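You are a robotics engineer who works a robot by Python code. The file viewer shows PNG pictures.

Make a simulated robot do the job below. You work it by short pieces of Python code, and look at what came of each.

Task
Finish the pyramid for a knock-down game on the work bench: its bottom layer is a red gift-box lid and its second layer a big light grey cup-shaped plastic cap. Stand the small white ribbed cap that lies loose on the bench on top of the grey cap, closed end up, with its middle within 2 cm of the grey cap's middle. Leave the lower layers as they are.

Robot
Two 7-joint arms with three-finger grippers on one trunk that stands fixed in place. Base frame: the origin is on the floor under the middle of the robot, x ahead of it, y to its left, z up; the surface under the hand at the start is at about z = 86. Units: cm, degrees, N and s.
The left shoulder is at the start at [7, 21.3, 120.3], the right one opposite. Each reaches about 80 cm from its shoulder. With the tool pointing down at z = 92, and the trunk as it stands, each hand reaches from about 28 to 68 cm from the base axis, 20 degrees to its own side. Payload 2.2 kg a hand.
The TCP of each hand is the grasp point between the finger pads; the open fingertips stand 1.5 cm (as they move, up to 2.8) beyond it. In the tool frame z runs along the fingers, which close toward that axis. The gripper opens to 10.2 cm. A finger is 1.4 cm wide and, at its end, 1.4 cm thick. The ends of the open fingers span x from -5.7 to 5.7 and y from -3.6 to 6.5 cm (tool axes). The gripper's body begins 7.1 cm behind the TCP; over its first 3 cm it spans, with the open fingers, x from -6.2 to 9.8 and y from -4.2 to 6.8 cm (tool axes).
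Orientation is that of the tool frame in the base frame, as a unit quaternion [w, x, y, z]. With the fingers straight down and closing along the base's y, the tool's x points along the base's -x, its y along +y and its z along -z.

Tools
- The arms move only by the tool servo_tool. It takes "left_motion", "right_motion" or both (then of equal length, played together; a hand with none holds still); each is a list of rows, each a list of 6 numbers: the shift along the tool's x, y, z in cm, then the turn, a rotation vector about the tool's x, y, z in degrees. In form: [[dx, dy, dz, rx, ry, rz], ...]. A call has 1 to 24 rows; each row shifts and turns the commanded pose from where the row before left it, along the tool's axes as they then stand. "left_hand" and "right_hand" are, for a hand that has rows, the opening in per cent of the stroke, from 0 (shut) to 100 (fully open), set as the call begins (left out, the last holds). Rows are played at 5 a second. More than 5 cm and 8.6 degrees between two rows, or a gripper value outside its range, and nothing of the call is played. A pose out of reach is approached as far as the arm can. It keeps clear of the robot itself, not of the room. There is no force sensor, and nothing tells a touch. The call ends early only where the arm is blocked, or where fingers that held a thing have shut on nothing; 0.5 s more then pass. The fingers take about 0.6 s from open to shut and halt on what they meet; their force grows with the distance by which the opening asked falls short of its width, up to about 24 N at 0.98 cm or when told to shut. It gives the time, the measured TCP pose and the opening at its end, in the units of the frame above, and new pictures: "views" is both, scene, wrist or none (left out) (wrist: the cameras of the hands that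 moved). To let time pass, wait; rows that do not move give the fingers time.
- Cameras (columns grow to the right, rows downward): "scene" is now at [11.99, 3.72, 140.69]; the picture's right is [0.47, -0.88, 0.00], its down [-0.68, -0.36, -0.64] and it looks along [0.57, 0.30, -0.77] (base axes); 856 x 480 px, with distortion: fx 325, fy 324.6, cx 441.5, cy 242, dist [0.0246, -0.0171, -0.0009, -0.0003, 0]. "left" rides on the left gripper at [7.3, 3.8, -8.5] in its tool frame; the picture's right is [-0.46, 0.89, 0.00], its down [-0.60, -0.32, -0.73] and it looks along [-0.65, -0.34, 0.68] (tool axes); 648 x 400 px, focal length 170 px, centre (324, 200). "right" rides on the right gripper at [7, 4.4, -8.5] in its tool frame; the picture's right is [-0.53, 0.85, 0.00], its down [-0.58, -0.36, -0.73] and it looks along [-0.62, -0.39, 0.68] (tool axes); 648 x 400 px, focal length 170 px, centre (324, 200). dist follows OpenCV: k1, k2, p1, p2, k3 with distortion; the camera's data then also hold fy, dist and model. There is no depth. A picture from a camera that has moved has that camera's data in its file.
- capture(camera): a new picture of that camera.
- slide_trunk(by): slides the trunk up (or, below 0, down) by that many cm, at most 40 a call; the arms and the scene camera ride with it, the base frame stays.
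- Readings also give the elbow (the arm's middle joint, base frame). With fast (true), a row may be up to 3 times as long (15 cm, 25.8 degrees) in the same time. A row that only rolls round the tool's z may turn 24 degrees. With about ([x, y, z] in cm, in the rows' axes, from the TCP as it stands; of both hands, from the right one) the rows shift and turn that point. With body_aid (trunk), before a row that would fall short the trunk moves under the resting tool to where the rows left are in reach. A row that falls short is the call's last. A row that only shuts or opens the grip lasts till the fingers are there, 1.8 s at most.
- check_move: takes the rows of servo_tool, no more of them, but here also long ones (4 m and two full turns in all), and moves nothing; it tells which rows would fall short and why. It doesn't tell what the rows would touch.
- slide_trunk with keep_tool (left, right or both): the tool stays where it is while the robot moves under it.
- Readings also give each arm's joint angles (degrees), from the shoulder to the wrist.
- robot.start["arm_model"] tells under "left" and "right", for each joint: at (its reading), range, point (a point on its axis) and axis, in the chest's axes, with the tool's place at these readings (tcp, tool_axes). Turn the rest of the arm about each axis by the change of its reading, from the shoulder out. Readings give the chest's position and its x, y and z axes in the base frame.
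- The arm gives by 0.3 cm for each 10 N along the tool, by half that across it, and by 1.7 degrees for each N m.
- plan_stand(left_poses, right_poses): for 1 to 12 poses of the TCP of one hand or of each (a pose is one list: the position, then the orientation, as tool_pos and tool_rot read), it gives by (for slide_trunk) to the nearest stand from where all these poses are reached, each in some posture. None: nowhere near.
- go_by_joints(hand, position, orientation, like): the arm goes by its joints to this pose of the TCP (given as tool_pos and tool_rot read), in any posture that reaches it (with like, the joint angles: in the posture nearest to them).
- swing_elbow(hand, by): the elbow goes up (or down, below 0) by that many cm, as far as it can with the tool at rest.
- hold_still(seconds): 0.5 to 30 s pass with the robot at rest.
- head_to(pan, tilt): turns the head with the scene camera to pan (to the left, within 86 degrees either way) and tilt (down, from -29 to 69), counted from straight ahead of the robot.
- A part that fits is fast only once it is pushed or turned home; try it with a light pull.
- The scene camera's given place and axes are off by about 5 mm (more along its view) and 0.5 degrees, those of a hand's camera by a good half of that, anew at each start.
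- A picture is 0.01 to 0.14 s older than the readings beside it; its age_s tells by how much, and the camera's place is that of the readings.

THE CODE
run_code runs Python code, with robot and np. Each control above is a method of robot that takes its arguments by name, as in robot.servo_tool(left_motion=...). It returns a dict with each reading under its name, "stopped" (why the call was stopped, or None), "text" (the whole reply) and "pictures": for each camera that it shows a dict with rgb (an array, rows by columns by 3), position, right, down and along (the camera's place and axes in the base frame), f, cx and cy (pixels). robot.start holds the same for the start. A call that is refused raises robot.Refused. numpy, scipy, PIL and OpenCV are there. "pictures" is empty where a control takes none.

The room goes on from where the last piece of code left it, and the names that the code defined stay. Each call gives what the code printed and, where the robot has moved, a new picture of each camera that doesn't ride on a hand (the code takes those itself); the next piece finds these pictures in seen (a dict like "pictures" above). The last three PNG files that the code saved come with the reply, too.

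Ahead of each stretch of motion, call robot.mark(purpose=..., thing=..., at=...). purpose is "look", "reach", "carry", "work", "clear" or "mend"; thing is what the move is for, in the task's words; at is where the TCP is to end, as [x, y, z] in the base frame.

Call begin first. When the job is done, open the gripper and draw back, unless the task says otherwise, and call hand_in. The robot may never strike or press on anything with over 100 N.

Request:
begin()

```text
The code runs in /workdir/runs/start0.
t: 0.0
left_tool_pos: [43.52, 37.43, 114.84]
left_tool_rot: [0.0, 0.0, 1.0, 0.0]
left_width: 10.01
left_joint angles: [-24.1, 124.1, 30.1, 96.7, 120.7, -88.0, 22.2]
left_elbow: [16.7, 45.43, 135.62]
right_tool_pos: [45.85, -8.77, 114.71]
right_tool_rot: [0.0, 0.0, 1.0, 0.0]
right_width: 9.94
right_joint angles: [98.5, 26.3, -71.3, 94.0, -80.1, 111.7, -109.1]
right_elbow: [34.44, -32.04, 125.55]
trunk travel left (down, up): [-74.0, 20.0]
chest position: [0.03, 0.01, 120.26]
chest axes: [[1.0, -0.0002, 0.0], [0.0002, 1.0, 0.0], [0.0, 0.0, 1.0]]
head pan, tilt: [28.0, 50.0]
at 0 s; pictures: scene
```

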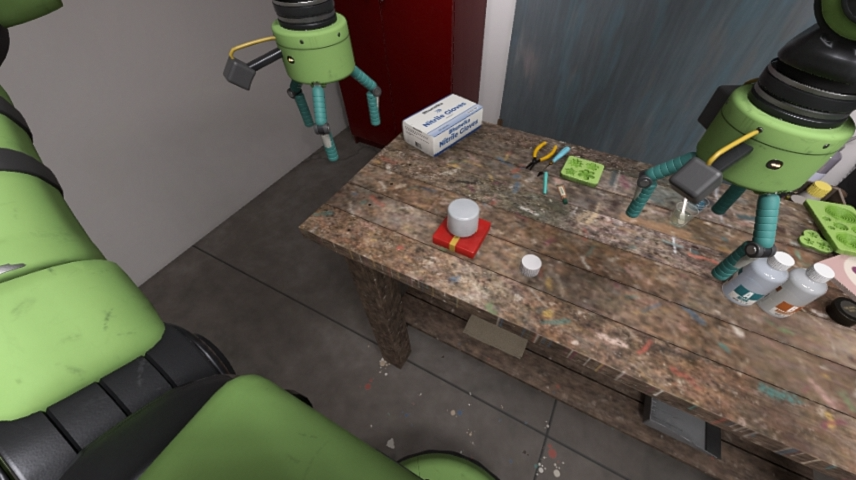

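```python
from PIL import Image
import cv2
print(robot.start.keys())
P={}
for c in ['scene','left','right']:
    r=robot.capture(camera=c)
    p=r['pictures'][c]
    P[c]=p
    print(c,{k:v for k,v in p.items() if k!='rgb'})
im=Image.fromarray(P['scene']['rgb']).crop((410,180,570,300)).resize((1280,960),Image.BICUBIC); im.save('z.png')
Image.fromarray(P['left']['rgb']).resize((1296,800),Image.BICUBIC).save('l.png')
Image.fromarray(P['right']['rgb']).resize((1296,800),Image.BICUBIC).save('r.png')
print(robot.start['arm_model'])
```

```text
dict_keys(['stopped', 'text', 't', 'left_tool_pos', 'left_tool_rot', 'left_width', 'left_joint angles', 'left_elbow', 'right_tool_pos', 'right_tool_rot', 'right_width', 'right_joint angles', 'right_elbow', 'trunk travel left (down, up)', 'chest position', 'chest axes', 'head pan, tilt', 'pictures', 'arm_model'])
scene {'position': array([ 11.99,   3.72, 140.69]), 'right': array([ 0.4693, -0.883 ,  0.    ]), 'down': array([-0.6767, -0.3597, -0.6424]), 'along': array([ 0.5673,  0.3015, -0.7663]), 'f': 325.0, 'cx': 441.5, 'cy': 242.0, 'fy': 324.6, 'dist': array([ 0.0246, -0.0171, -0.0009, -0.0003,  0.    ]), 'model': 'radial', 'age_s': 0.024}
left {'position': array([ 36.02,  41.11, 123.33]), 'right': array([0.4637, 0.886 , 0.0022]), 'down': array([ 0.6034, -0.3176,  0.7315]), 'along': array([ 0.6488, -0.3379, -0.6819]), 'f': 170.5, 'cx': 324.0, 'cy': 200.0, 'age_s': 0.04}
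right {'position': array([ 38.86,  -4.51, 123.25]), 'right': array([ 5.340e-01,  8.454e-01, -4.000e-04]), 'down': array([ 0.5764, -0.3638,  0.7316]), 'along': array([ 0.6184, -0.391 , -0.6817]), 'f': 170.5, 'cx': 324.0, 'cy': 200.0, 'age_s': 0.041}
{'left': {'at': [-24.15, 124.06, 30.1, 96.73, 120.69, -87.99, 22.16], 'range': [[-66.0, 170.0], [-23.0, 147.0], [-147.0, 147.0], [2.0, 144.0], [-164.0, 164.0], [-115.0, 115.0], [-172.0, 172.0]], 'point': [[7.0, 14.62, 0.0], [7.0, 21.33, 0.0], [9.07, 28.82, 4.62], [16.67, 45.51, 15.49], [25.89, 44.42, 16.64], [43.42, 37.3, 15.98], [43.42, 37.31, 10.48]], 'axis': [[0.0, -1.0, 0.0], [0.9125, 0.0, -0.4091], [-0.2291, -0.8284, -0.5111], [0.1645, 0.4846, -0.8591], [-0.9259, 0.3761, 0.0349], [-0.3764, -0.9265, -0.0005], [-0.0004, -0.0004, 1.0]], 'slides': [False, False, False, False, False, False, False], 'tcp': [43.43, 37.31, -5.37], 'tool_axes': [[-1.0, -0.0009, -0.0004], [-0.0009, 1.0, 0.0004], [0.0004, 0.0004, -1.0]]}, 'right': {'at': [98.54, 26.25, -71.31, 93.96, -80.13, 111.66, -109.12], 'range': [[-66.0, 170.0], [-23.0, 147.0], [-147.0, 147.0], [2.0, 144.0], [-164.0, 164.0], [-115.0, 115.0], [-172.0, 172.0]], 'point': [[7.0, -14.62, 0.0], [7.0, -21.33, 0.0], [15.03, -25.33, 1.21], [34.8, -32.23, 5.11], [40.13, -25.5, 8.85], [45.9, -8.88, 15.84], [45.9, -8.88, 10.34]], 'axis': [[0.0, -1.0, 0.0], [0.1485, 0.0, -0.9889], [0.8869, -0.4423, 0.1332], [-0.2809, -0.2874, 0.9157], [0.3046, 0.8781, 0.3691], [-0.9448, 0.3277, 0.0002], [-0.0002, 0.0001, -1.0]], 'slides': [False, False, False, False, False, False, False], 'tcp': [45.89, -8.88, -5.51], 'tool_axes': [[-1.0, 0.0001, 0.0002], [0.0001, 1.0, 0.0001], [-0.0002, 0.0001, -1.0]]}}
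at 0 s; pictures: z.png, l.png, r.png
```

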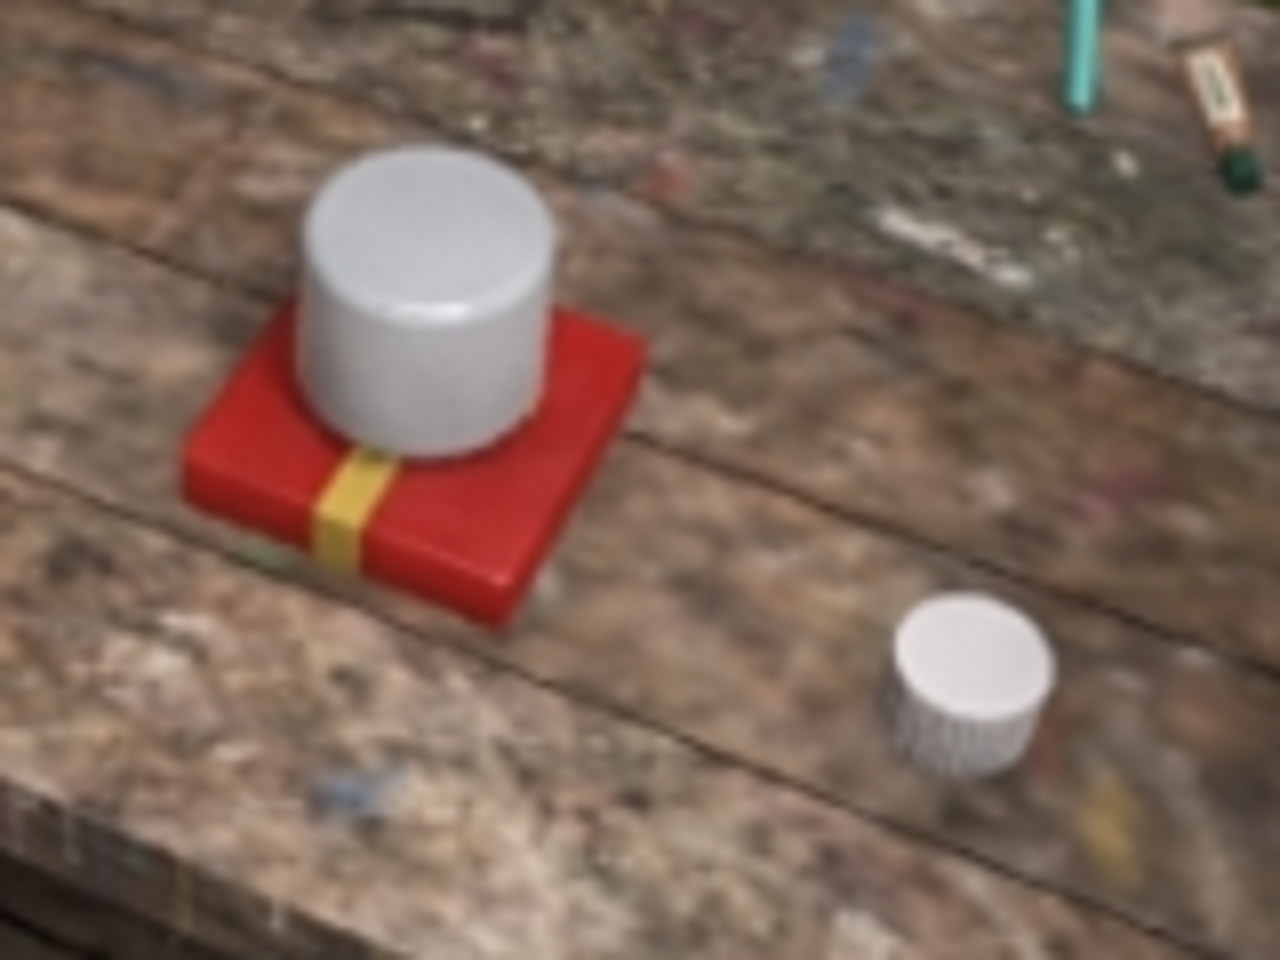

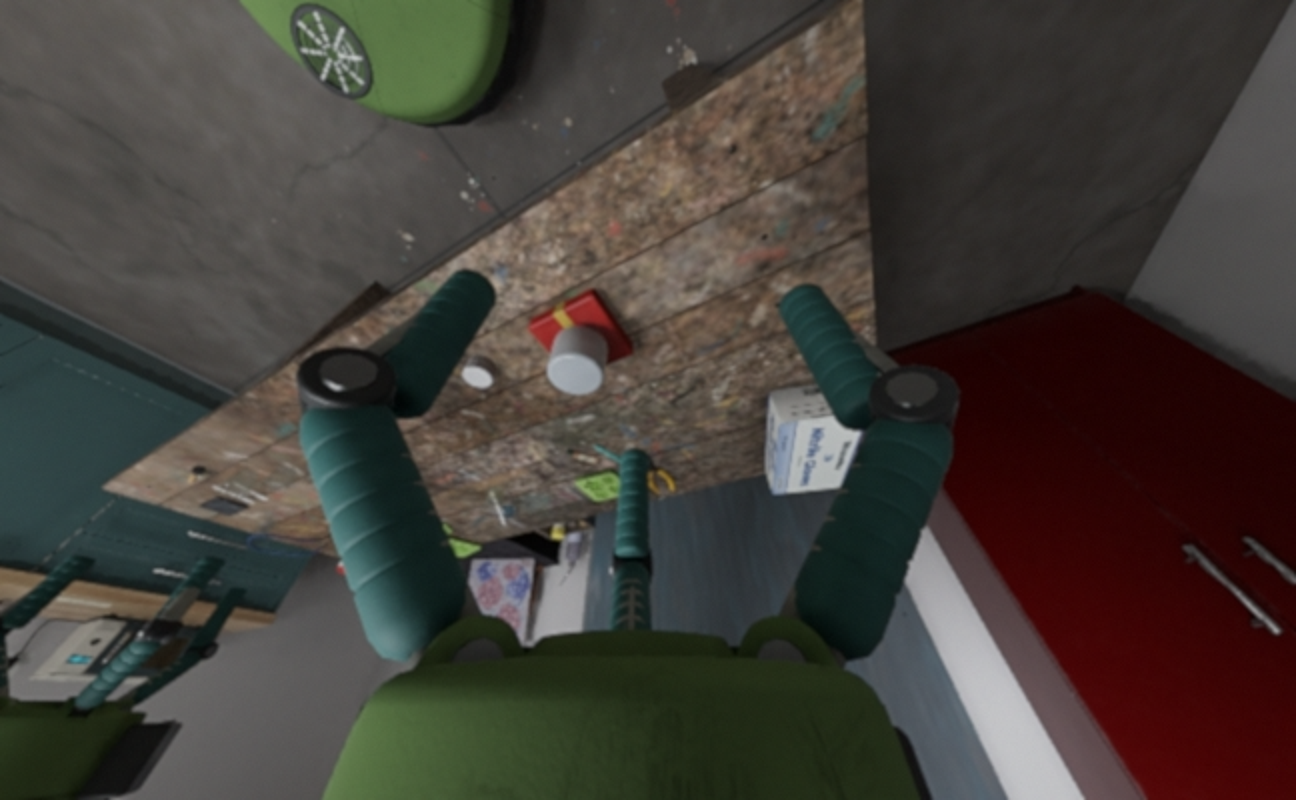

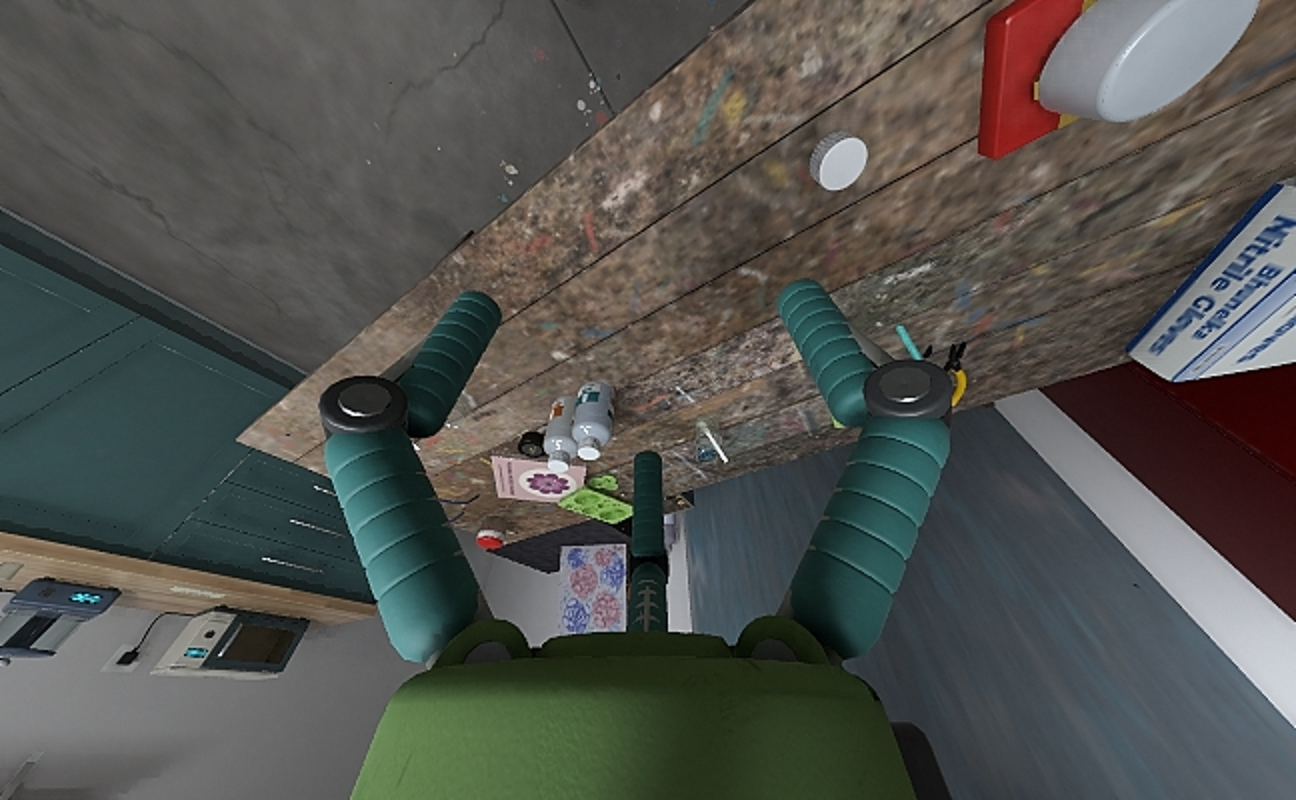

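```python
def ray(p,u,v):
    if 'dist' in p:
        K=np.array([[p['f'],0,p['cx']],[0,p['fy'],p['cy']],[0,0,1]])
        x,y=cv2.undistortPoints(np.array([[[u,v]]],float),K,np.array(p['dist']))[0,0]
    else:
        x,y=(u-p['cx'])/p['f'],(v-p['cy'])/p['f']
    d=p['right']*x+p['down']*y+p['along']
    return np.array(p['position']),d/np.linalg.norm(d)
def proj(p,X):
    X=np.atleast_2d(X)-p['position']
    c=np.stack([X@p['right'],X@p['down'],X@p['along']],1)
    if 'dist' in p:
        K=np.array([[p['f'],0,p['cx']],[0,p['fy'],p['cy']],[0,0,1]])
        return cv2.projectPoints(c,np.zeros(3),np.zeros(3),K,np.array(p['dist']))[0][:,0]
    return c[:,:2]/c[:,2:]*p['f']+[p['cx'],p['cy']]
def tri(rs):
    A=np.zeros((3,3));b=np.zeros(3)
    for o,d in rs:
        M=np.eye(3)-np.outer(d,d);A+=M;b+=M@o
    X=np.linalg.solve(A,b)
    return X,[np.linalg.norm(np.cross(X-o,d)) for o,d in rs]
def onz(p,u,v,z):
    o,d=ray(p,u,v);return o+d*(z-o[2])/d[2]
S=lambda u,v:(410+u/8-.5,180+v/8-.5)
print('white top',tri([ray(P['scene'],*S(974,655)),ray(P['left'],478/2-.5,377/2-.5),ray(P['right'],843/2-.5,163/2-.5)]))
print('grey top',tri([ray(P['scene'],*S(429,230)),ray(P['left'],575/2-.5,373/2-.5)]))
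print('red far right corner top',tri([ray(P['scene'],*S(645,342)),ray(P['right'],996/2-.5,158/2-.5)]))
print('red near right corner top',tri([ray(P['scene'],*S(508,582)),ray(P['left'],529/2-.5,326/2-.5),ray(P['right'],1001/2-.5,14/2-.5)]))
print(onz(P['scene'],*S(500,628),86))
def crop(p,box,s,name):
    im=Image.fromarray(p['rgb']).crop(box); im=im.resize((im.width*s,im.height*s),Image.BICUBIC); im.save(name); return im
crop(P['left'],(220,130,340,220),10,'l.png');crop(P['right'],(390,50,450,110),16,'r.png')
```

```text
white top (array([53.70218891,  5.6846285 , 89.1547436 ]), [np.float64(0.44689640533870395), np.float64(0.26061179737937556), np.float64(0.3539329528137173)])
grey top (array([55.13798063, 21.90532932, 95.24827713]), [np.float64(0.22002077866925263), np.float64(0.22002077866925912)])
red far right corner top (array([61.70843943, 17.64289315, 87.06344962]), [np.float64(0.2735445646779554), np.float64(0.27354456467797106)])
red near right corner top (array([51.01298908, 16.86781858, 88.07255155]), [np.float64(0.629269893809418), np.float64(0.228294909895117), np.float64(0.4974094368860149)])
[51.60280214 17.4897051  86.        ]
at 0 s; pictures: l.png, r.png
```

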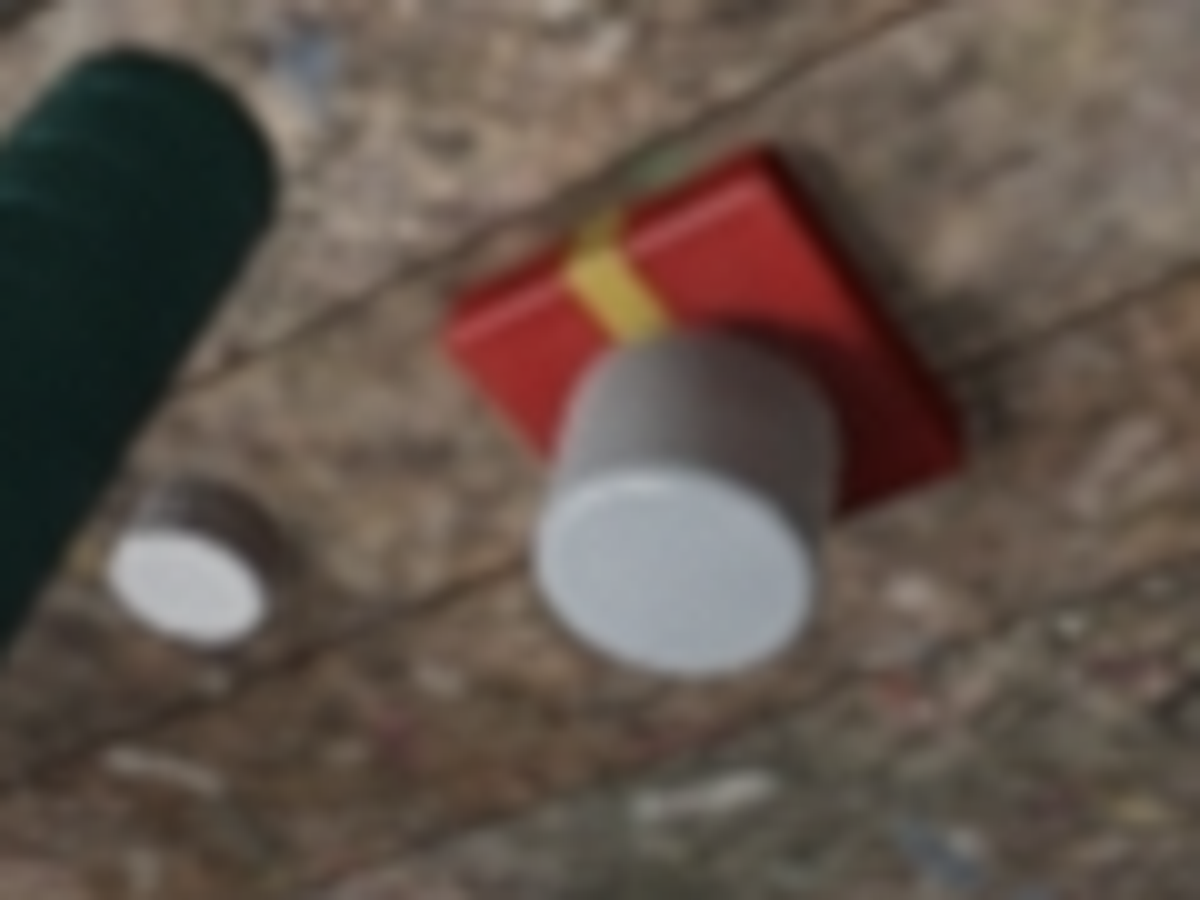

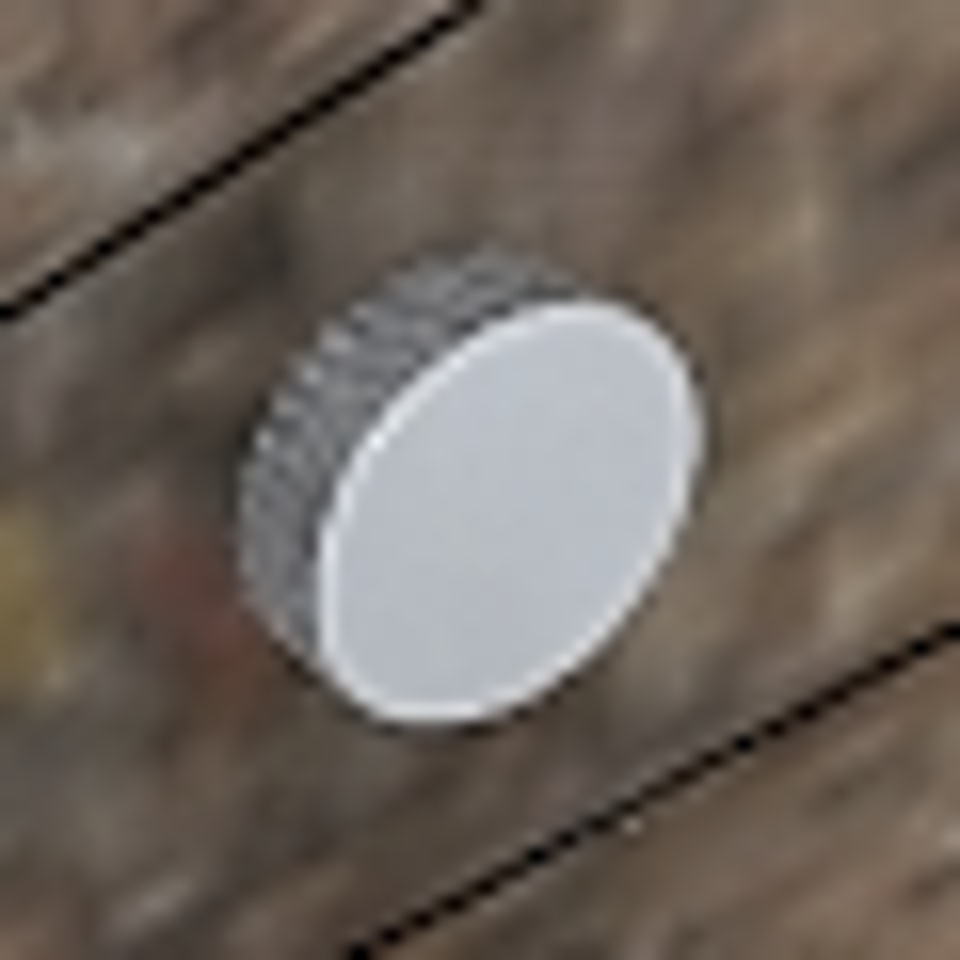

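```python
from scipy.ndimage import map_coordinates, gaussian_filter
from scipy.optimize import least_squares, minimize
from scipy.spatial.transform import Rotation as Rot
def ortho(p,z,x0,x1,y0,y1,res=0.1):
    xs=np.arange(x0,x1,res);ys=np.arange(y0,y1,res)
    X,Y=np.meshgrid(xs,ys,indexing='ij')
    uv=proj(p,np.stack([X.ravel(),Y.ravel(),np.full(X.size,z)],1)).astype(np.float32)
    return cv2.remap(p['rgb'],uv[:,0].reshape(X.shape),uv[:,1].reshape(X.shape),cv2.INTER_CUBIC)[::-1,::-1]
ims=[ortho(P[c],86,38,75,-15,55,0.08) for c in ['scene','left','right']]
Image.fromarray(np.vstack(ims)).save('o.png')
def circ(c,r,n=72):
    t=np.linspace(0,2*np.pi,n,endpoint=False);return np.stack([c[0]+r*np.cos(t),c[1]+r*np.sin(t),np.full(n,c[2])],1)
for nm,cam,pts,z in [('w','scene',[S(895,650),S(1053,668),S(970,592),S(978,718)],89),('g','scene',[S(304,235),S(556,235),S(430,146),S(430,318)],95)]:
    q=np.array([onz(P[cam],*a,z) for a in pts]);print(nm,q.mean(0),np.linalg.norm(q[0]-q[1]),np.linalg.norm(q[2]-q[3]))
print(robot.plan_stand(left_poses=[[53.7,5.7,89,0,0,1,0],[55.1,21.9,98,0,0,1,0],[53.7,5.7,101,0,0,1,0]])['text'])
def tow(d): return [-d[0],d[1],-d[2],0,0,0]
print(robot.check_move(left_motion=[tow([10.2,-31.7,-15]),tow([0,0,-10.7]),tow([0,0,12]),tow([1.4,16.2,0]),tow([0,0,-3])])['text'])
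crop(P['scene'],(200,0,400,180),6,'z.png')
```

```text
w [54.11043038  6.05897265 89.        ] 3.823445675529481 3.9000226694204945
g [55.61307537 21.96124941 95.        ] 6.314412736966562 6.177526225496497
by: 0.0
left hand would fall short: row 1, 2, 3, 4, 5 (row 1: joint 1, 2 at its end (1 is at the shoulder); short by 10.8 cm and 0.0 degrees; another posture of the arm reaches the last pose; with body_aid the robot looks for a place from which the rows are in reach)
at 0 s; pictures: scene, o.png, z.png
```

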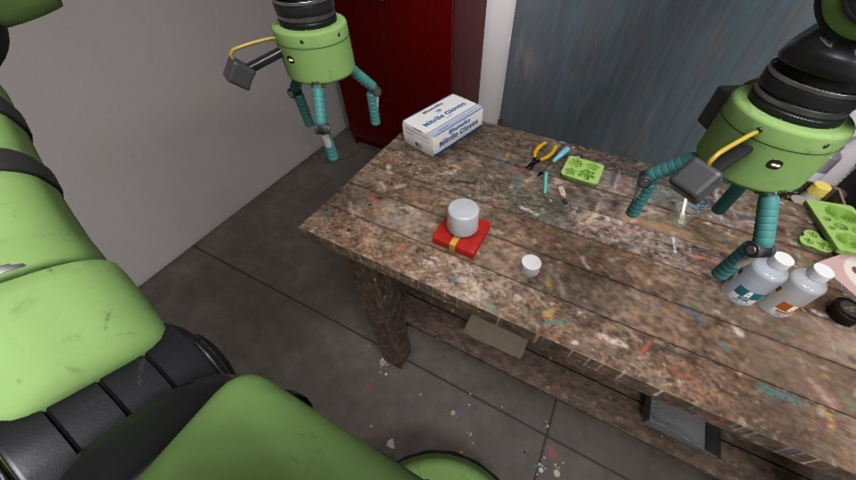

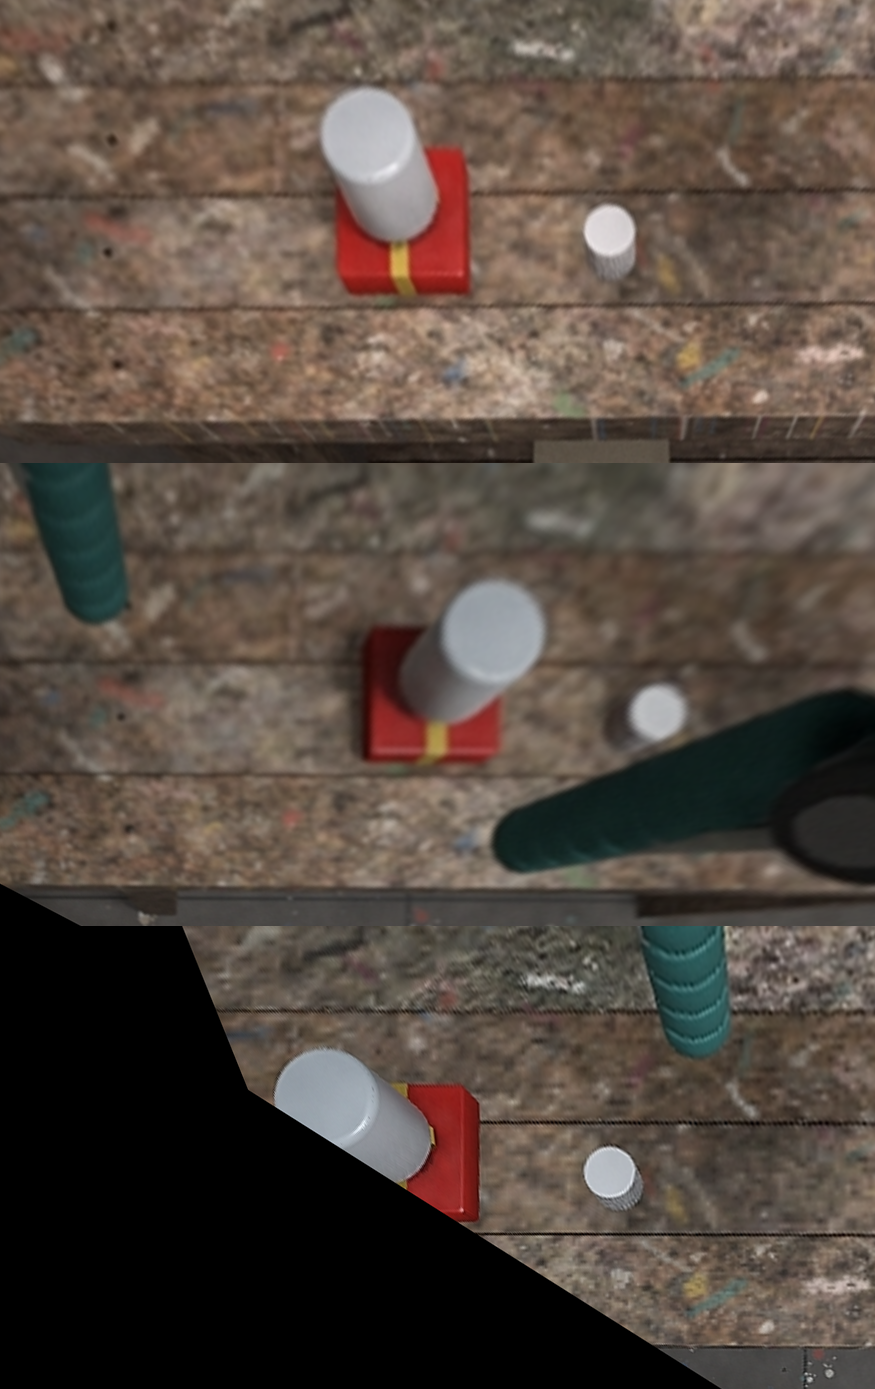

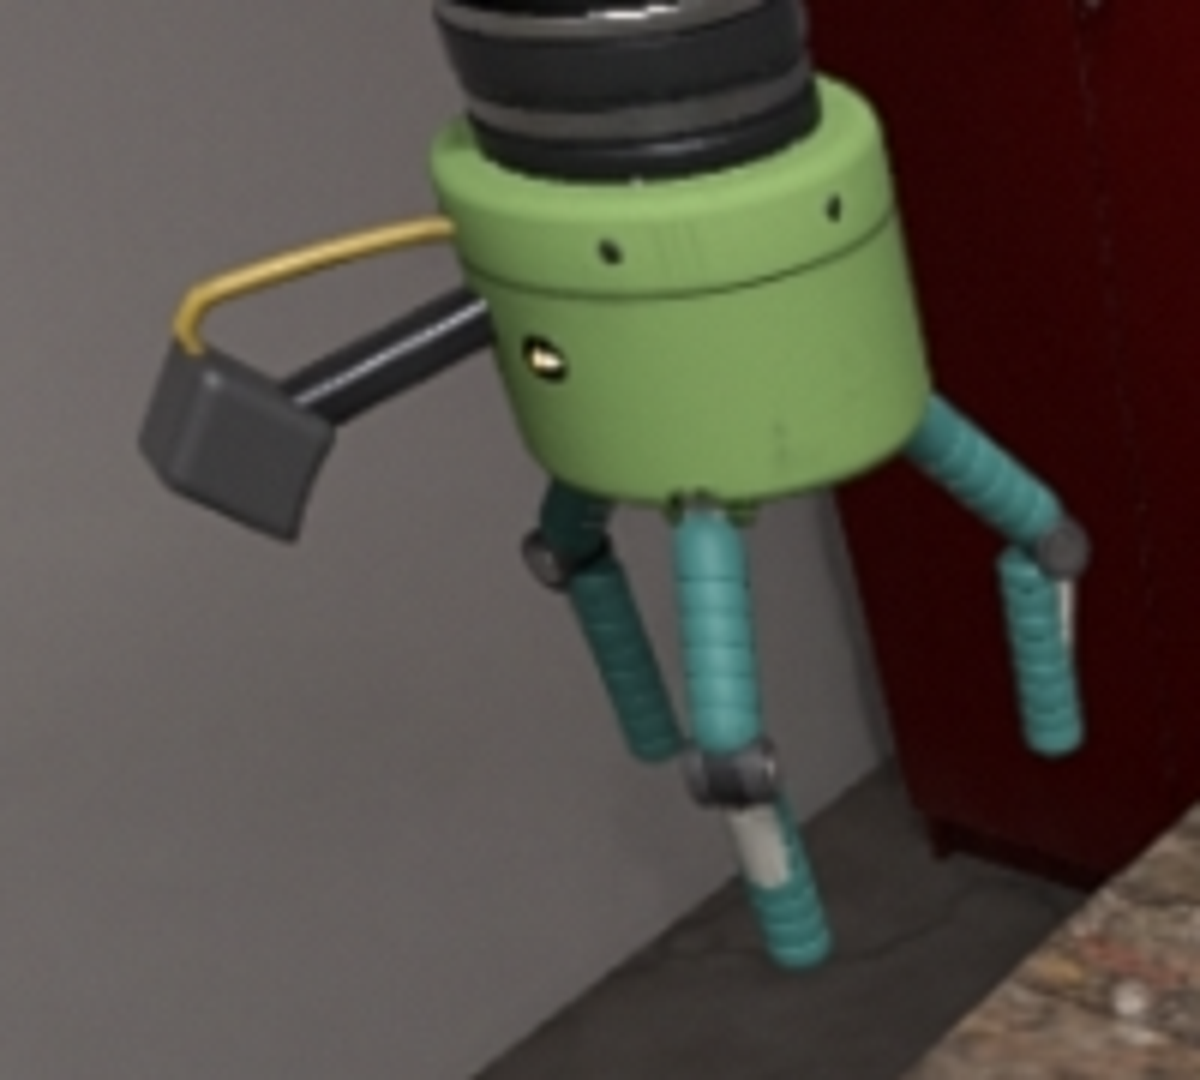

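```python
AM=robot.start['arm_model']; CH=np.array(robot.start['chest position'])
def fk(q,h='left'):
    m=AM[h];R=np.eye(3);t=np.zeros(3);pts=[]
    for i in range(7):
        a=np.array(m['axis'][i]);a/=np.linalg.norm(a);p=np.array(m['point'][i])
        pts.append(R@p+t+CH)
        Ri=Rot.from_rotvec(a*np.radians(q[i]-m['at'][i])).as_matrix()
        t=R@(p-Ri@p)+t;R=R@Ri
    return R@np.array(m['tcp'])+t+CH,R@np.array(m['tool_axes']).T,np.array(pts)
q0=np.array(AM['left']['at']);rg=np.array(AM['left']['range'])
Rd=np.diag([-1.,1,-1])
def Ryaw(y): return Rot.from_euler('z',y,degrees=True).as_matrix()@Rd
def ik(p,R,qi):
    def f(q):
        a,b,_=fk(q);return np.r_[a-p,np.degrees(Rot.from_matrix(b@R.T).as_rotvec())*0.5,(q-qi)*1e-3]
    s=least_squares(f,np.clip(qi,rg[:,0]+4,rg[:,1]-4),bounds=(rg[:,0]+3,rg[:,1]-3),max_nfev=60)
    return s.x,np.linalg.norm(s.fun[:6])
tgt=np.array([53.7,5.7,101.]);p0=fk(q0)[0]
rng=np.random.default_rng(0);sol=[]
for k in range(70):
    q,e=ik(tgt,Rd,rng.uniform(rg[:,0],rg[:,1]))
    if e<0.05:
        path=[fk(q0+(q-q0)*s) for s in np.linspace(0,1,21)]
        ps=np.array([a[0] for a in path]);u=(tgt-p0)/np.linalg.norm(tgt-p0)
        dev=np.linalg.norm(np.cross(ps-p0,u),axis=1).max()
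        tilt=max(np.degrees(np.arccos(np.clip(-a[1][2,2],-1,1))) for a in path)
        sol.append((dev,tilt,ps[:,2].min(),q,path[-1][2][3]))
sol.sort(key=lambda s:s[0])
np.set_printoptions(precision=2,suppress=True,linewidth=160)
for s in sol: print('%.1f %.0f %.1f'%s[:3],s[3].round(0),s[4].round(0))
print(robot.check_move(right_motion=[tow([7.85,14.5,-14]),tow([0,0,-11.6]),tow([0,0,12]),tow([1.4,16.2,0]),tow([0,0,-3])])['text'])
```

```text
14.3 58 96.6 [ 122.    4. -141.   76.  140.  -60.   43.] [ 34.  22. 134.]
15.4 48 95.8 [ 113.   12. -124.   76.  121.  -70.   52.] [ 35.  25. 131.]
16.6 41 95.0 [ 103.   16. -106.   76.  105.  -81.   57.] [ 36.  27. 126.]
17.1 38 94.7 [ 98.  17. -99.  76.  99. -86.  58.] [ 36.  28. 124.]
17.1 37 94.7 [ 97.  18. -98.  76.  98. -86.  58.] [ 36.  28. 124.]
18.0 33 94.0 [ 90.  18. -85.  76.  89. -94.  58.] [ 37.  28. 120.]
19.8 28 92.7 [  77.   15.  -65.   76.   72. -107.   56.] [ 36.  26. 115.]
20.3 26 92.3 [  74.   13.  -60.   76.   67. -111.   55.] [ 36.  26. 114.]
20.5 26 92.1 [  73.   12.  -58.   76.   65. -112.   54.] [ 36.  25. 113.]
20.5 26 92.1 [  73.   12.  -58.   76.   65. -112.   54.] [ 36.  25. 113.]
20.5 26 92.1 [  73.   12.  -58.   76.   65. -112.   54.] [ 36.  25. 113.]
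20.5 26 92.1 [  73.   12.  -58.   76.   65. -112.   54.] [ 36.  25. 113.]
20.5 26 92.1 [  73.   12.  -58.   76.   65. -112.   54.] [ 36.  25. 113.]
20.5 26 92.1 [  73.   12.  -58.   76.   65. -112.   54.] [ 36.  25. 113.]
20.5 26 92.1 [  73.   12.  -58.   76.   65. -112.   54.] [ 36.  25. 113.]
22.4 103 100.3 [  85.   17.  -78.   76.  -97.   99. -122.] [ 37.  28. 118.]
23.1 100 100.6 [  94.   18.  -93.   76.  -86.   90. -122.] [ 37.  28. 122.]
23.7 98 100.7 [ 100.   17. -103.   76.  -78.   83. -123.] [ 36.  27. 125.]
23.7 98 100.7 [ 101.   17. -103.   76.  -77.   83. -123.] [ 36.  27. 125.]
23.7 98 100.7 [ 101.   17. -104.   76.  -77.   83. -123.] [ 36.  27. 125.]
24.6 94 100.6 [ 110.   14. -118.   76.  -65.   73. -126.] [ 36.  26. 129.]
24.9 93 100.4 [ 113.   12. -124.   76.  -59.   70. -128.] [ 35.  25. 131.]
25.1 92 100.3 [ 115.   10. -128.   76.  -55.   67. -130.] [ 35.  24. 132.]
right hand would fall short: row 4, 5 (row 4: joint 2 at its end (1 is at the shoulder); short by 9.7 cm and 0.0 degrees; no clear posture reaches the last pose from here; it does with the tool turned by [21.0, -21.0, 0.0] degrees about the base axes; with body_aid the robot looks for a place from which the rows are in reach)
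at 0 s; pictures: scene
```

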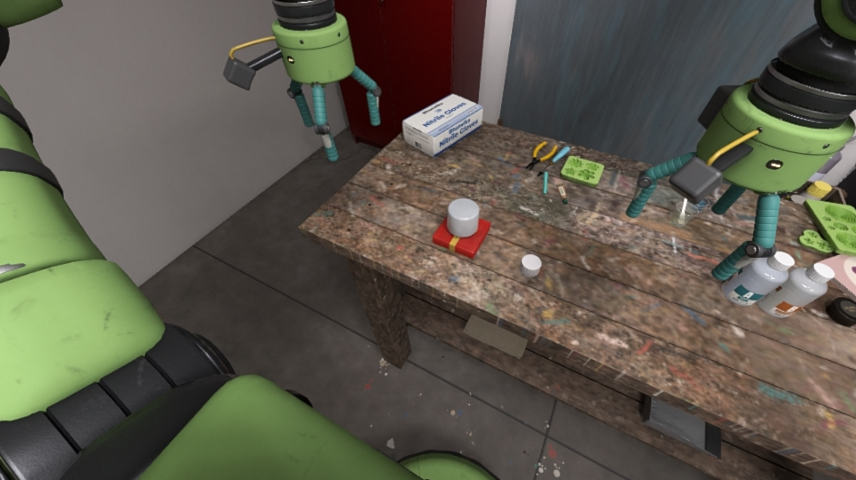

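```python
fing=[np.array([5.8*np.cos(a),5.8*np.sin(a),z]) for a in np.radians([90,-30,210]) for z in (1.5,-3)]+[np.array([8.5,4.5,-8.5]),np.array([0,0,-12])]
def evalp(q,verbose=False):
    cl=1e9;cr=1e9;zmin=1e9;out=[]
    for s in np.linspace(0,1,21):
        p,R,J=fk(q0+(q-q0)*s);F=np.array([p+R@f for f in fing])
        d=np.hypot(np.maximum(np.linalg.norm(F[:,:2]-[55.2,21.9],axis=1)-3.2,0),np.maximum(F[:,2]-95.2,0)).min()
        dr=np.hypot(np.maximum(np.linalg.norm(F[:,:2]-[45.85,-8.8],axis=1)-7,0),np.maximum(113-F[:,2],0)).min()
        cl=min(cl,d);cr=min(cr,dr);zmin=min(zmin,F[:,2].min());out.append(p)
        if verbose: print('%.2f'%s,p,R[:,2],'%.1f %.1f'%(d,dr),J[3])
    ps=np.array(out);u=ps[-1]-ps[0];u/=np.linalg.norm(u)
    return dict(pyr=round(cl,1),right=round(cr,1),fz=round(zmin,1),tz=round(ps[:,2].min(),1),dev=round(np.linalg.norm(np.cross(ps-ps[0],u),axis=1).max(),1),L=round(np.linalg.norm(np.diff(ps,axis=0),axis=1).sum(),1))
for T in ([53.7,5.7,101],[53.7,7,104],[53.7,8,107],[52,10,108]):
  for qi in ([113,12,-124,76,121,-70,52],[103,16,-106,76,105,-81,57],[90,18,-85,76,89,-94,58]):
    q,e=ik(np.array(T,float),Rd,np.array(qi,float));print(T,q.round(0),{k:float(v) for k,v in evalp(q).items()})
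q,e=ik(np.array([53.7,7,104.]),Rd,np.array([105,16,-110,76,108,-79,57.]));evalp(q,True)
```

```text
[53.7, 5.7, 101] [ 113.   12. -124.   76.  121.  -70.   52.] {'pyr': 0.0, 'right': 9.5, 'fz': 91.0, 'tz': 95.8, 'dev': 15.4, 'L': 64.7}
[53.7, 5.7, 101] [ 103.   16. -106.   76.  105.  -81.   57.] {'pyr': 0.0, 'right': 9.5, 'fz': 90.7, 'tz': 95.0, 'dev': 16.6, 'L': 64.5}
[53.7, 5.7, 101] [ 90.  18. -86.  76.  89. -94.  58.] {'pyr': 0.0, 'right': 9.5, 'fz': 90.2, 'tz': 94.0, 'dev': 18.0, 'L': 67.1}
[53.7, 7, 104] [ 116.   14. -123.   77.  122.  -73.   50.] {'pyr': 1.5, 'right': 8.6, 'fz': 92.7, 'tz': 97.5, 'dev': 14.6, 'L': 62.7}
[53.7, 7, 104] [ 106.   19. -105.   77.  107.  -84.   55.] {'pyr': 0.8, 'right': 8.6, 'fz': 92.5, 'tz': 97.0, 'dev': 15.6, 'L': 62.5}
[53.7, 7, 104] [ 93.  19. -84.  77.  91. -97.  57.] {'pyr': 0.0, 'right': 8.6, 'fz': 92.2, 'tz': 96.1, 'dev': 16.9, 'L': 64.9}
[53.7, 8, 107] [ 119.   15. -122.   76.  124.  -77.   49.] {'pyr': 3.3, 'right': 7.8, 'fz': 94.2, 'tz': 99.1, 'dev': 14.0, 'L': 61.3}
[53.7, 8, 107] [ 108.   20. -104.   76.  108.  -87.   54.] {'pyr': 2.8, 'right': 7.8, 'fz': 94.2, 'tz': 98.7, 'dev': 14.7, 'L': 61.2}
[53.7, 8, 107] [  95.   20.  -83.   76.   93. -100.   56.] {'pyr': 2.1, 'right': 7.8, 'fz': 93.9, 'tz': 97.9, 'dev': 15.8, 'L': 63.4}
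[52, 10, 108] [ 122.   20. -123.   83.  123.  -76.   50.] {'pyr': 5.1, 'right': 9.0, 'fz': 95.8, 'tz': 100.7, 'dev': 12.7, 'L': 57.6}
[52, 10, 108] [ 110.   25. -104.   83.  109.  -88.   56.] {'pyr': 4.6, 'right': 9.2, 'fz': 95.9, 'tz': 100.3, 'dev': 13.4, 'L': 57.0}
[52, 10, 108] [  96.   25.  -82.   83.   94. -101.   58.] {'pyr': 3.8, 'right': 9.2, 'fz': 95.6, 'tz': 99.6, 'dev': 14.4, 'L': 58.9}
0.00 [ 43.46  37.32 114.89] [ 0.  0. -1.] 21.3 36.3 [ 16.7   45.52 135.75]
0.05 [ 42.35  40.79 114.41] [ 0.03 -0.06 -1.  ] 23.4 39.6 [ 14.23  47.24 134.24]
0.10 [ 41.24  43.47 113.25] [ 0.06 -0.12 -0.99] 25.1 41.8 [ 12.16  48.69 132.24]
0.15 [ 40.32  45.28 111.49] [ 0.09 -0.2  -0.98] 25.9 43.3 [ 10.61  49.86 129.85]
0.20 [ 39.77  46.17 109.31] [ 0.11 -0.27 -0.96] 25.9 44.0 [  9.64  50.72 127.18]
0.25 [ 39.68  46.12 106.88] [ 0.12 -0.35 -0.93] 25.0 43.9 [  9.29  51.27 124.37]
0.30 [ 40.07  45.16 104.43] [ 0.13 -0.43 -0.9 ] 23.1 43.1 [  9.59  51.5  121.58]
0.35 [ 40.92  43.36 102.15] [ 0.12 -0.5  -0.86] 20.5 41.6 [ 10.51  51.41 118.93]
0.40 [ 42.12  40.8  100.2 ] [ 0.1  -0.56 -0.82] 17.2 39.5 [ 12.01  51.   116.56]
0.45 [43.55 37.63 98.69] [ 0.07 -0.61 -0.79] 13.3 36.9 [ 14.    50.28 114.59]
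0.50 [45.06 34.   97.68] [ 0.03 -0.65 -0.76] 9.0 33.9 [ 16.39  49.26 113.13]
0.55 [46.52 30.08 97.17] [-0.01 -0.67 -0.75] 4.4 30.6 [ 19.06  47.97 112.24]
0.60 [47.81 26.04 97.09] [-0.06 -0.67 -0.74] 0.8 27.2 [ 21.88  46.42 111.96]
0.65 [48.86 22.07 97.37] [-0.11 -0.65 -0.75] 1.0 23.8 [ 24.71  44.63 112.32]
0.70 [49.67 18.33 97.9 ] [-0.16 -0.61 -0.78] 3.1 20.8 [ 27.42  42.64 113.3 ]
0.75 [50.27 14.97 98.58] [-0.18 -0.55 -0.82] 4.0 17.9 [ 29.89  40.48 114.85]
0.80 [50.76 12.12 99.36] [-0.19 -0.47 -0.86] 4.8 15.0 [ 32.01  38.17 116.92]
0.85 [ 51.23   9.86 100.22] [-0.18 -0.37 -0.91] 5.8 12.7 [ 33.68  35.73 119.41]
0.90 [ 51.82   8.25 101.21] [-0.15 -0.26 -0.96] 6.9 10.9 [ 34.84  33.21 122.23]
0.95 [ 52.63   7.3  102.42] [-0.08 -0.13 -0.99] 8.0 9.6 [ 35.44  30.63 125.25]
1.00 [ 53.7   7.  104. ] [ 0. -0. -1.] 9.5 8.6 [ 35.45  28.   128.38]
at 0 s; pictures: none, as the robot has not moved
```

```python
for T in ([50,12,110],[50,13,112],[49,16,112],[48,18,111],[51,11,113]):
  for qi in ([122,20,-123,83,123,-76,50],[110,25,-104,83,109,-88,56]):
    q,e=ik(np.array(T,float),Rd,np.array(qi,float));print(T,q.round(0),{k:float(v) for k,v in evalp(q).items()})
q,e=ik(np.array([50,13,112.]),Rd,np.array([110,25,-104,83,109,-88,56.]));qA=q.copy()
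for T in ([53.7,5.7,98],[53.7,5.7,89],[54,8,101],[55.1,21.9,101],[55.1,21.9,98],[53,24,110]):
    q,e=ik(np.array(T,float),Rd,q);print(T,q.round(0),round(e,3),fk(q)[2][3])
```

```text
[50, 12, 110] [ 126.   25. -123.   89.  124.  -77.   51.] {'pyr': 7.4, 'right': 10.5, 'fz': 97.8, 'tz': 102.6, 'dev': 11.3, 'L': 53.7}
[50, 12, 110] [ 113.   30. -103.   89.  110.  -90.   57.] {'pyr': 6.9, 'right': 10.9, 'fz': 97.9, 'tz': 102.3, 'dev': 11.8, 'L': 52.7}
[50, 13, 112] [ 128.   26. -122.   88.  125.  -80.   49.] {'pyr': 8.1, 'right': 11.5, 'fz': 98.5, 'tz': 103.4, 'dev': 11.0, 'L': 53.0}
[50, 13, 112] [ 115.   31. -102.   88.  111.  -92.   55.] {'pyr': 8.1, 'right': 11.9, 'fz': 98.9, 'tz': 103.3, 'dev': 11.2, 'L': 52.0}
[49, 16, 112] [ 130.   31. -124.   93.  123.  -80.   48.] {'pyr': 8.8, 'right': 14.1, 'fz': 99.1, 'tz': 103.9, 'dev': 10.6, 'L': 50.1}
[49, 16, 112] [ 116.   36. -102.   93.  111.  -93.   54.] {'pyr': 9.0, 'right': 15.0, 'fz': 99.6, 'tz': 103.9, 'dev': 10.7, 'L': 48.6}
[48, 18, 111] [ 131.   35. -125.   97.  122.  -79.   48.] {'pyr': 9.0, 'right': 16.1, 'fz': 99.1, 'tz': 103.8, 'dev': 10.5, 'L': 48.1}
[48, 18, 111] [ 116.   41. -103.   97.  110.  -92.   54.] {'pyr': 9.1, 'right': 17.1, 'fz': 99.8, 'tz': 104.0, 'dev': 10.7, 'L': 46.1}
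[51, 11, 113] [ 127.   22. -121.   83.  126.  -82.   49.] {'pyr': 7.5, 'right': 9.5, 'fz': 98.3, 'tz': 103.2, 'dev': 11.3, 'L': 55.6}
[51, 11, 113] [ 115.   26. -101.   83.  112.  -93.   55.] {'pyr': 8.0, 'right': 9.9, 'fz': 98.6, 'tz': 103.1, 'dev': 11.5, 'L': 55.0}
[53.7, 5.7, 98] [ 100.   16. -107.   76.  103.  -78.   57.] 0.0 [ 36.47  27.18 124.4 ]
[53.7, 5.7, 89] [  91.   14. -111.   72.   97.  -70.   57.] 0.0 [ 36.94  26.14 119.54]
[54, 8, 101] [ 103.   20. -106.   77.  104.  -81.   55.] 0.0 [ 35.81  28.97 125.89]
[55.1, 21.9, 101] [ 104.   38. -108.   80.  102.  -82.   40.] 0.0 [ 32.1   37.54 125.45]
[55.1, 21.9, 98] [ 101.   37. -109.   80.  101.  -79.   40.] 0.0 [ 32.36  37.51 124.12]
[53, 24, 110] [ 113.   42. -105.   83.  107.  -93.   39.] 0.0 [ 29.7   39.35 129.19]
at 0 s; pictures: none, as the robot has not moved
```

```python
robot.mark(purpose="reach",thing="small white ribbed cap",at=[53.7,5.7,89.3])
r=robot.go_by_joints(hand='left',position=[50,13,112],orientation=[0,0,1,0],like=[float(a) for a in qA])
print(r['text'])
last=r
P['l1']=robot.capture(camera='left')['pictures']['left']
Image.fromarray(P['l1']['rgb']).resize((1296,800),Image.BICUBIC).save('l.png')
```

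```text
t: 5.1
left_tool_pos: [50.01, 13.0, 111.95]
left_tool_rot: [0.001, 0.001, 1.0, 0.0]
left_width: 10.01
left_joint angles: [112.9, 31.2, -98.8, 88.2, 109.4, -94.0, 56.1]
left_elbow: [32.4, 34.44, 130.39]
right_tool_pos: [45.84, -8.79, 114.71]
right_tool_rot: [0.0, 0.0, 1.0, 0.0]
right_width: 9.94
right_joint angles: [98.5, 26.2, -71.2, 93.9, -80.2, 111.8, -109.1]
right_elbow: [34.86, -32.19, 125.27]
trunk travel left (down, up): [-74.0, 20.0]
chest position: [0.02, -0.0, 120.23]
chest axes: [[1.0, 0.0, 0.0001], [0.0, 1.0, 0.0001], [-0.0001, -0.0001, 1.0]]
head pan, tilt: [28.0, 50.0]
at 5 s; pictures: scene, l.png
```

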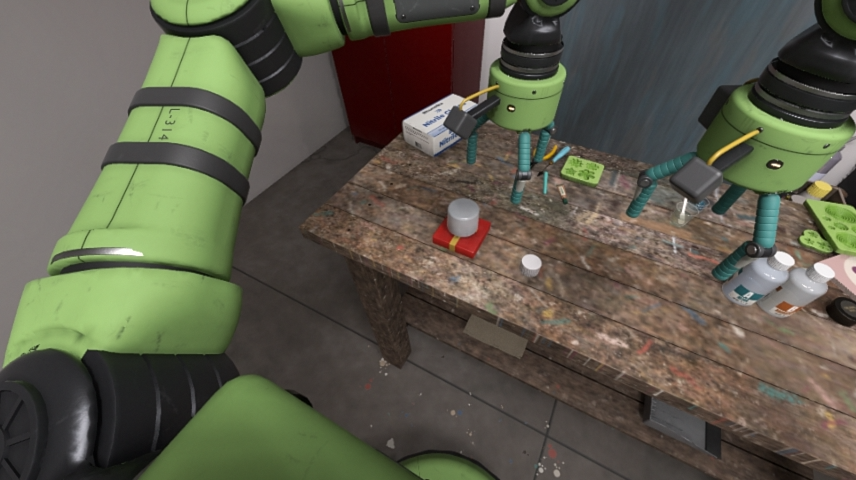

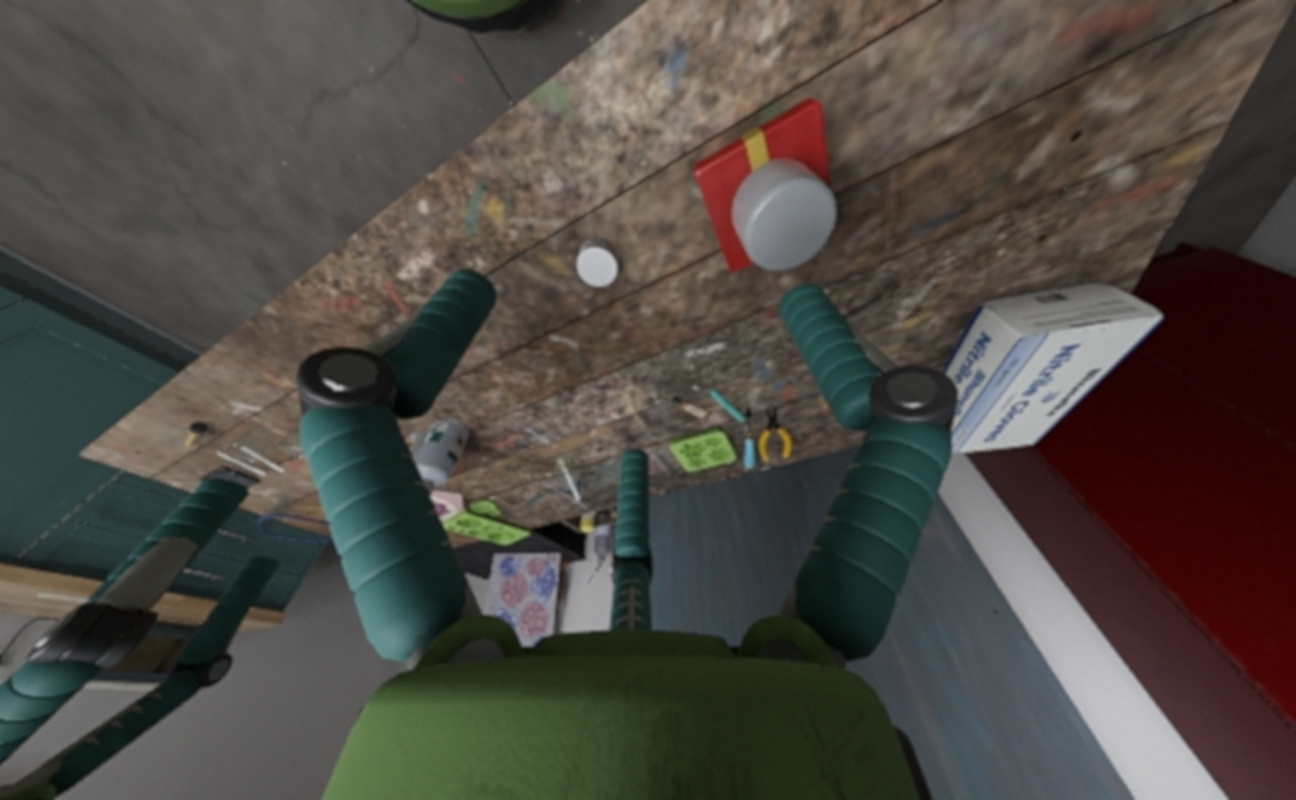

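```python
W,e=tri([ray(P['scene'],*S(974,655)),ray(P['left'],220+18.6-.5,130+58.7-.5),ray(P['right'],390+510/16-.5,50+512/16-.5),ray(P['l1'],597/2-.5,267/2-.5)]);print(W,np.array(e))
G,e=tri([ray(P['scene'],*S(429,230)),ray(P['left'],220+67.3-.5,130+57.2-.5),ray(P['l1'],790/2-.5,225/2-.5)]);print(G,np.array(e))
cmd=np.array([50,13,112.])
def play(pts,hand=None,views='both'):
    global cmd,last
    rows=[];c=cmd.copy()
    for p in pts:
        p=np.array(p,float);rows.append([float(a) for a in tow(p-c)]);c=p
    kw=dict(left_motion=rows,views=views)
    if hand is not None: kw['left_hand']=hand
    r=robot.servo_tool(**kw);cmd=c;last=r
    print(r['stopped'],r['t'],r['left_tool_pos'],r['left_tool_rot'],r['left_width'],r['left_joint angles'],r['chest position'])
    return r
def bez(ctrl,n):
    ctrl=np.array(ctrl,float);ts=np.linspace(0,1,400);c=np.repeat(ctrl[None],400,0)
    while c.shape[1]>1: c=c[:,:-1]*(1-ts)[:,None,None]+c[:,1:]*ts[:,None,None]
    c=c[:,0];L=np.r_[0,np.cumsum(np.linalg.norm(np.diff(c,axis=0),axis=1))]
    s=np.linspace(0,1,n+1)[1:];s=(3*s**2-2*s**3)*L[-1]
    return np.stack([np.interp(s,L,c[:,i]) for i in range(3)],1)
assert np.linalg.norm(W-[53.7,5.7,89.1])<1
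r=play(bez([cmd,[W[0],W[1],104],[W[0],W[1],94.5]],10),hand=70)
P['l2']=r['pictures']['left'];P['s2']=r['pictures']['scene']
Image.fromarray(P['l2']['rgb']).resize((1296,800),Image.BICUBIC).save('l.png')
crop(P['s2'],(420,150,620,300),6,'z.png')
```

```text
[53.61  5.68 89.3 ] [0.44 0.24 0.39 0.14]
[55.2  21.71 95.23] [0.24 0.16 0.23]
None 7.6 [53.64, 5.77, 94.49] [0.001, 0.001, 1.0, 0.0] 6.9 [94.4, 16.5, -105.5, 75.8, 97.7, -77.3, 57.8] [-0.1, 0.06, 120.23]
at 8 s; pictures: scene, l.png, z.png
```

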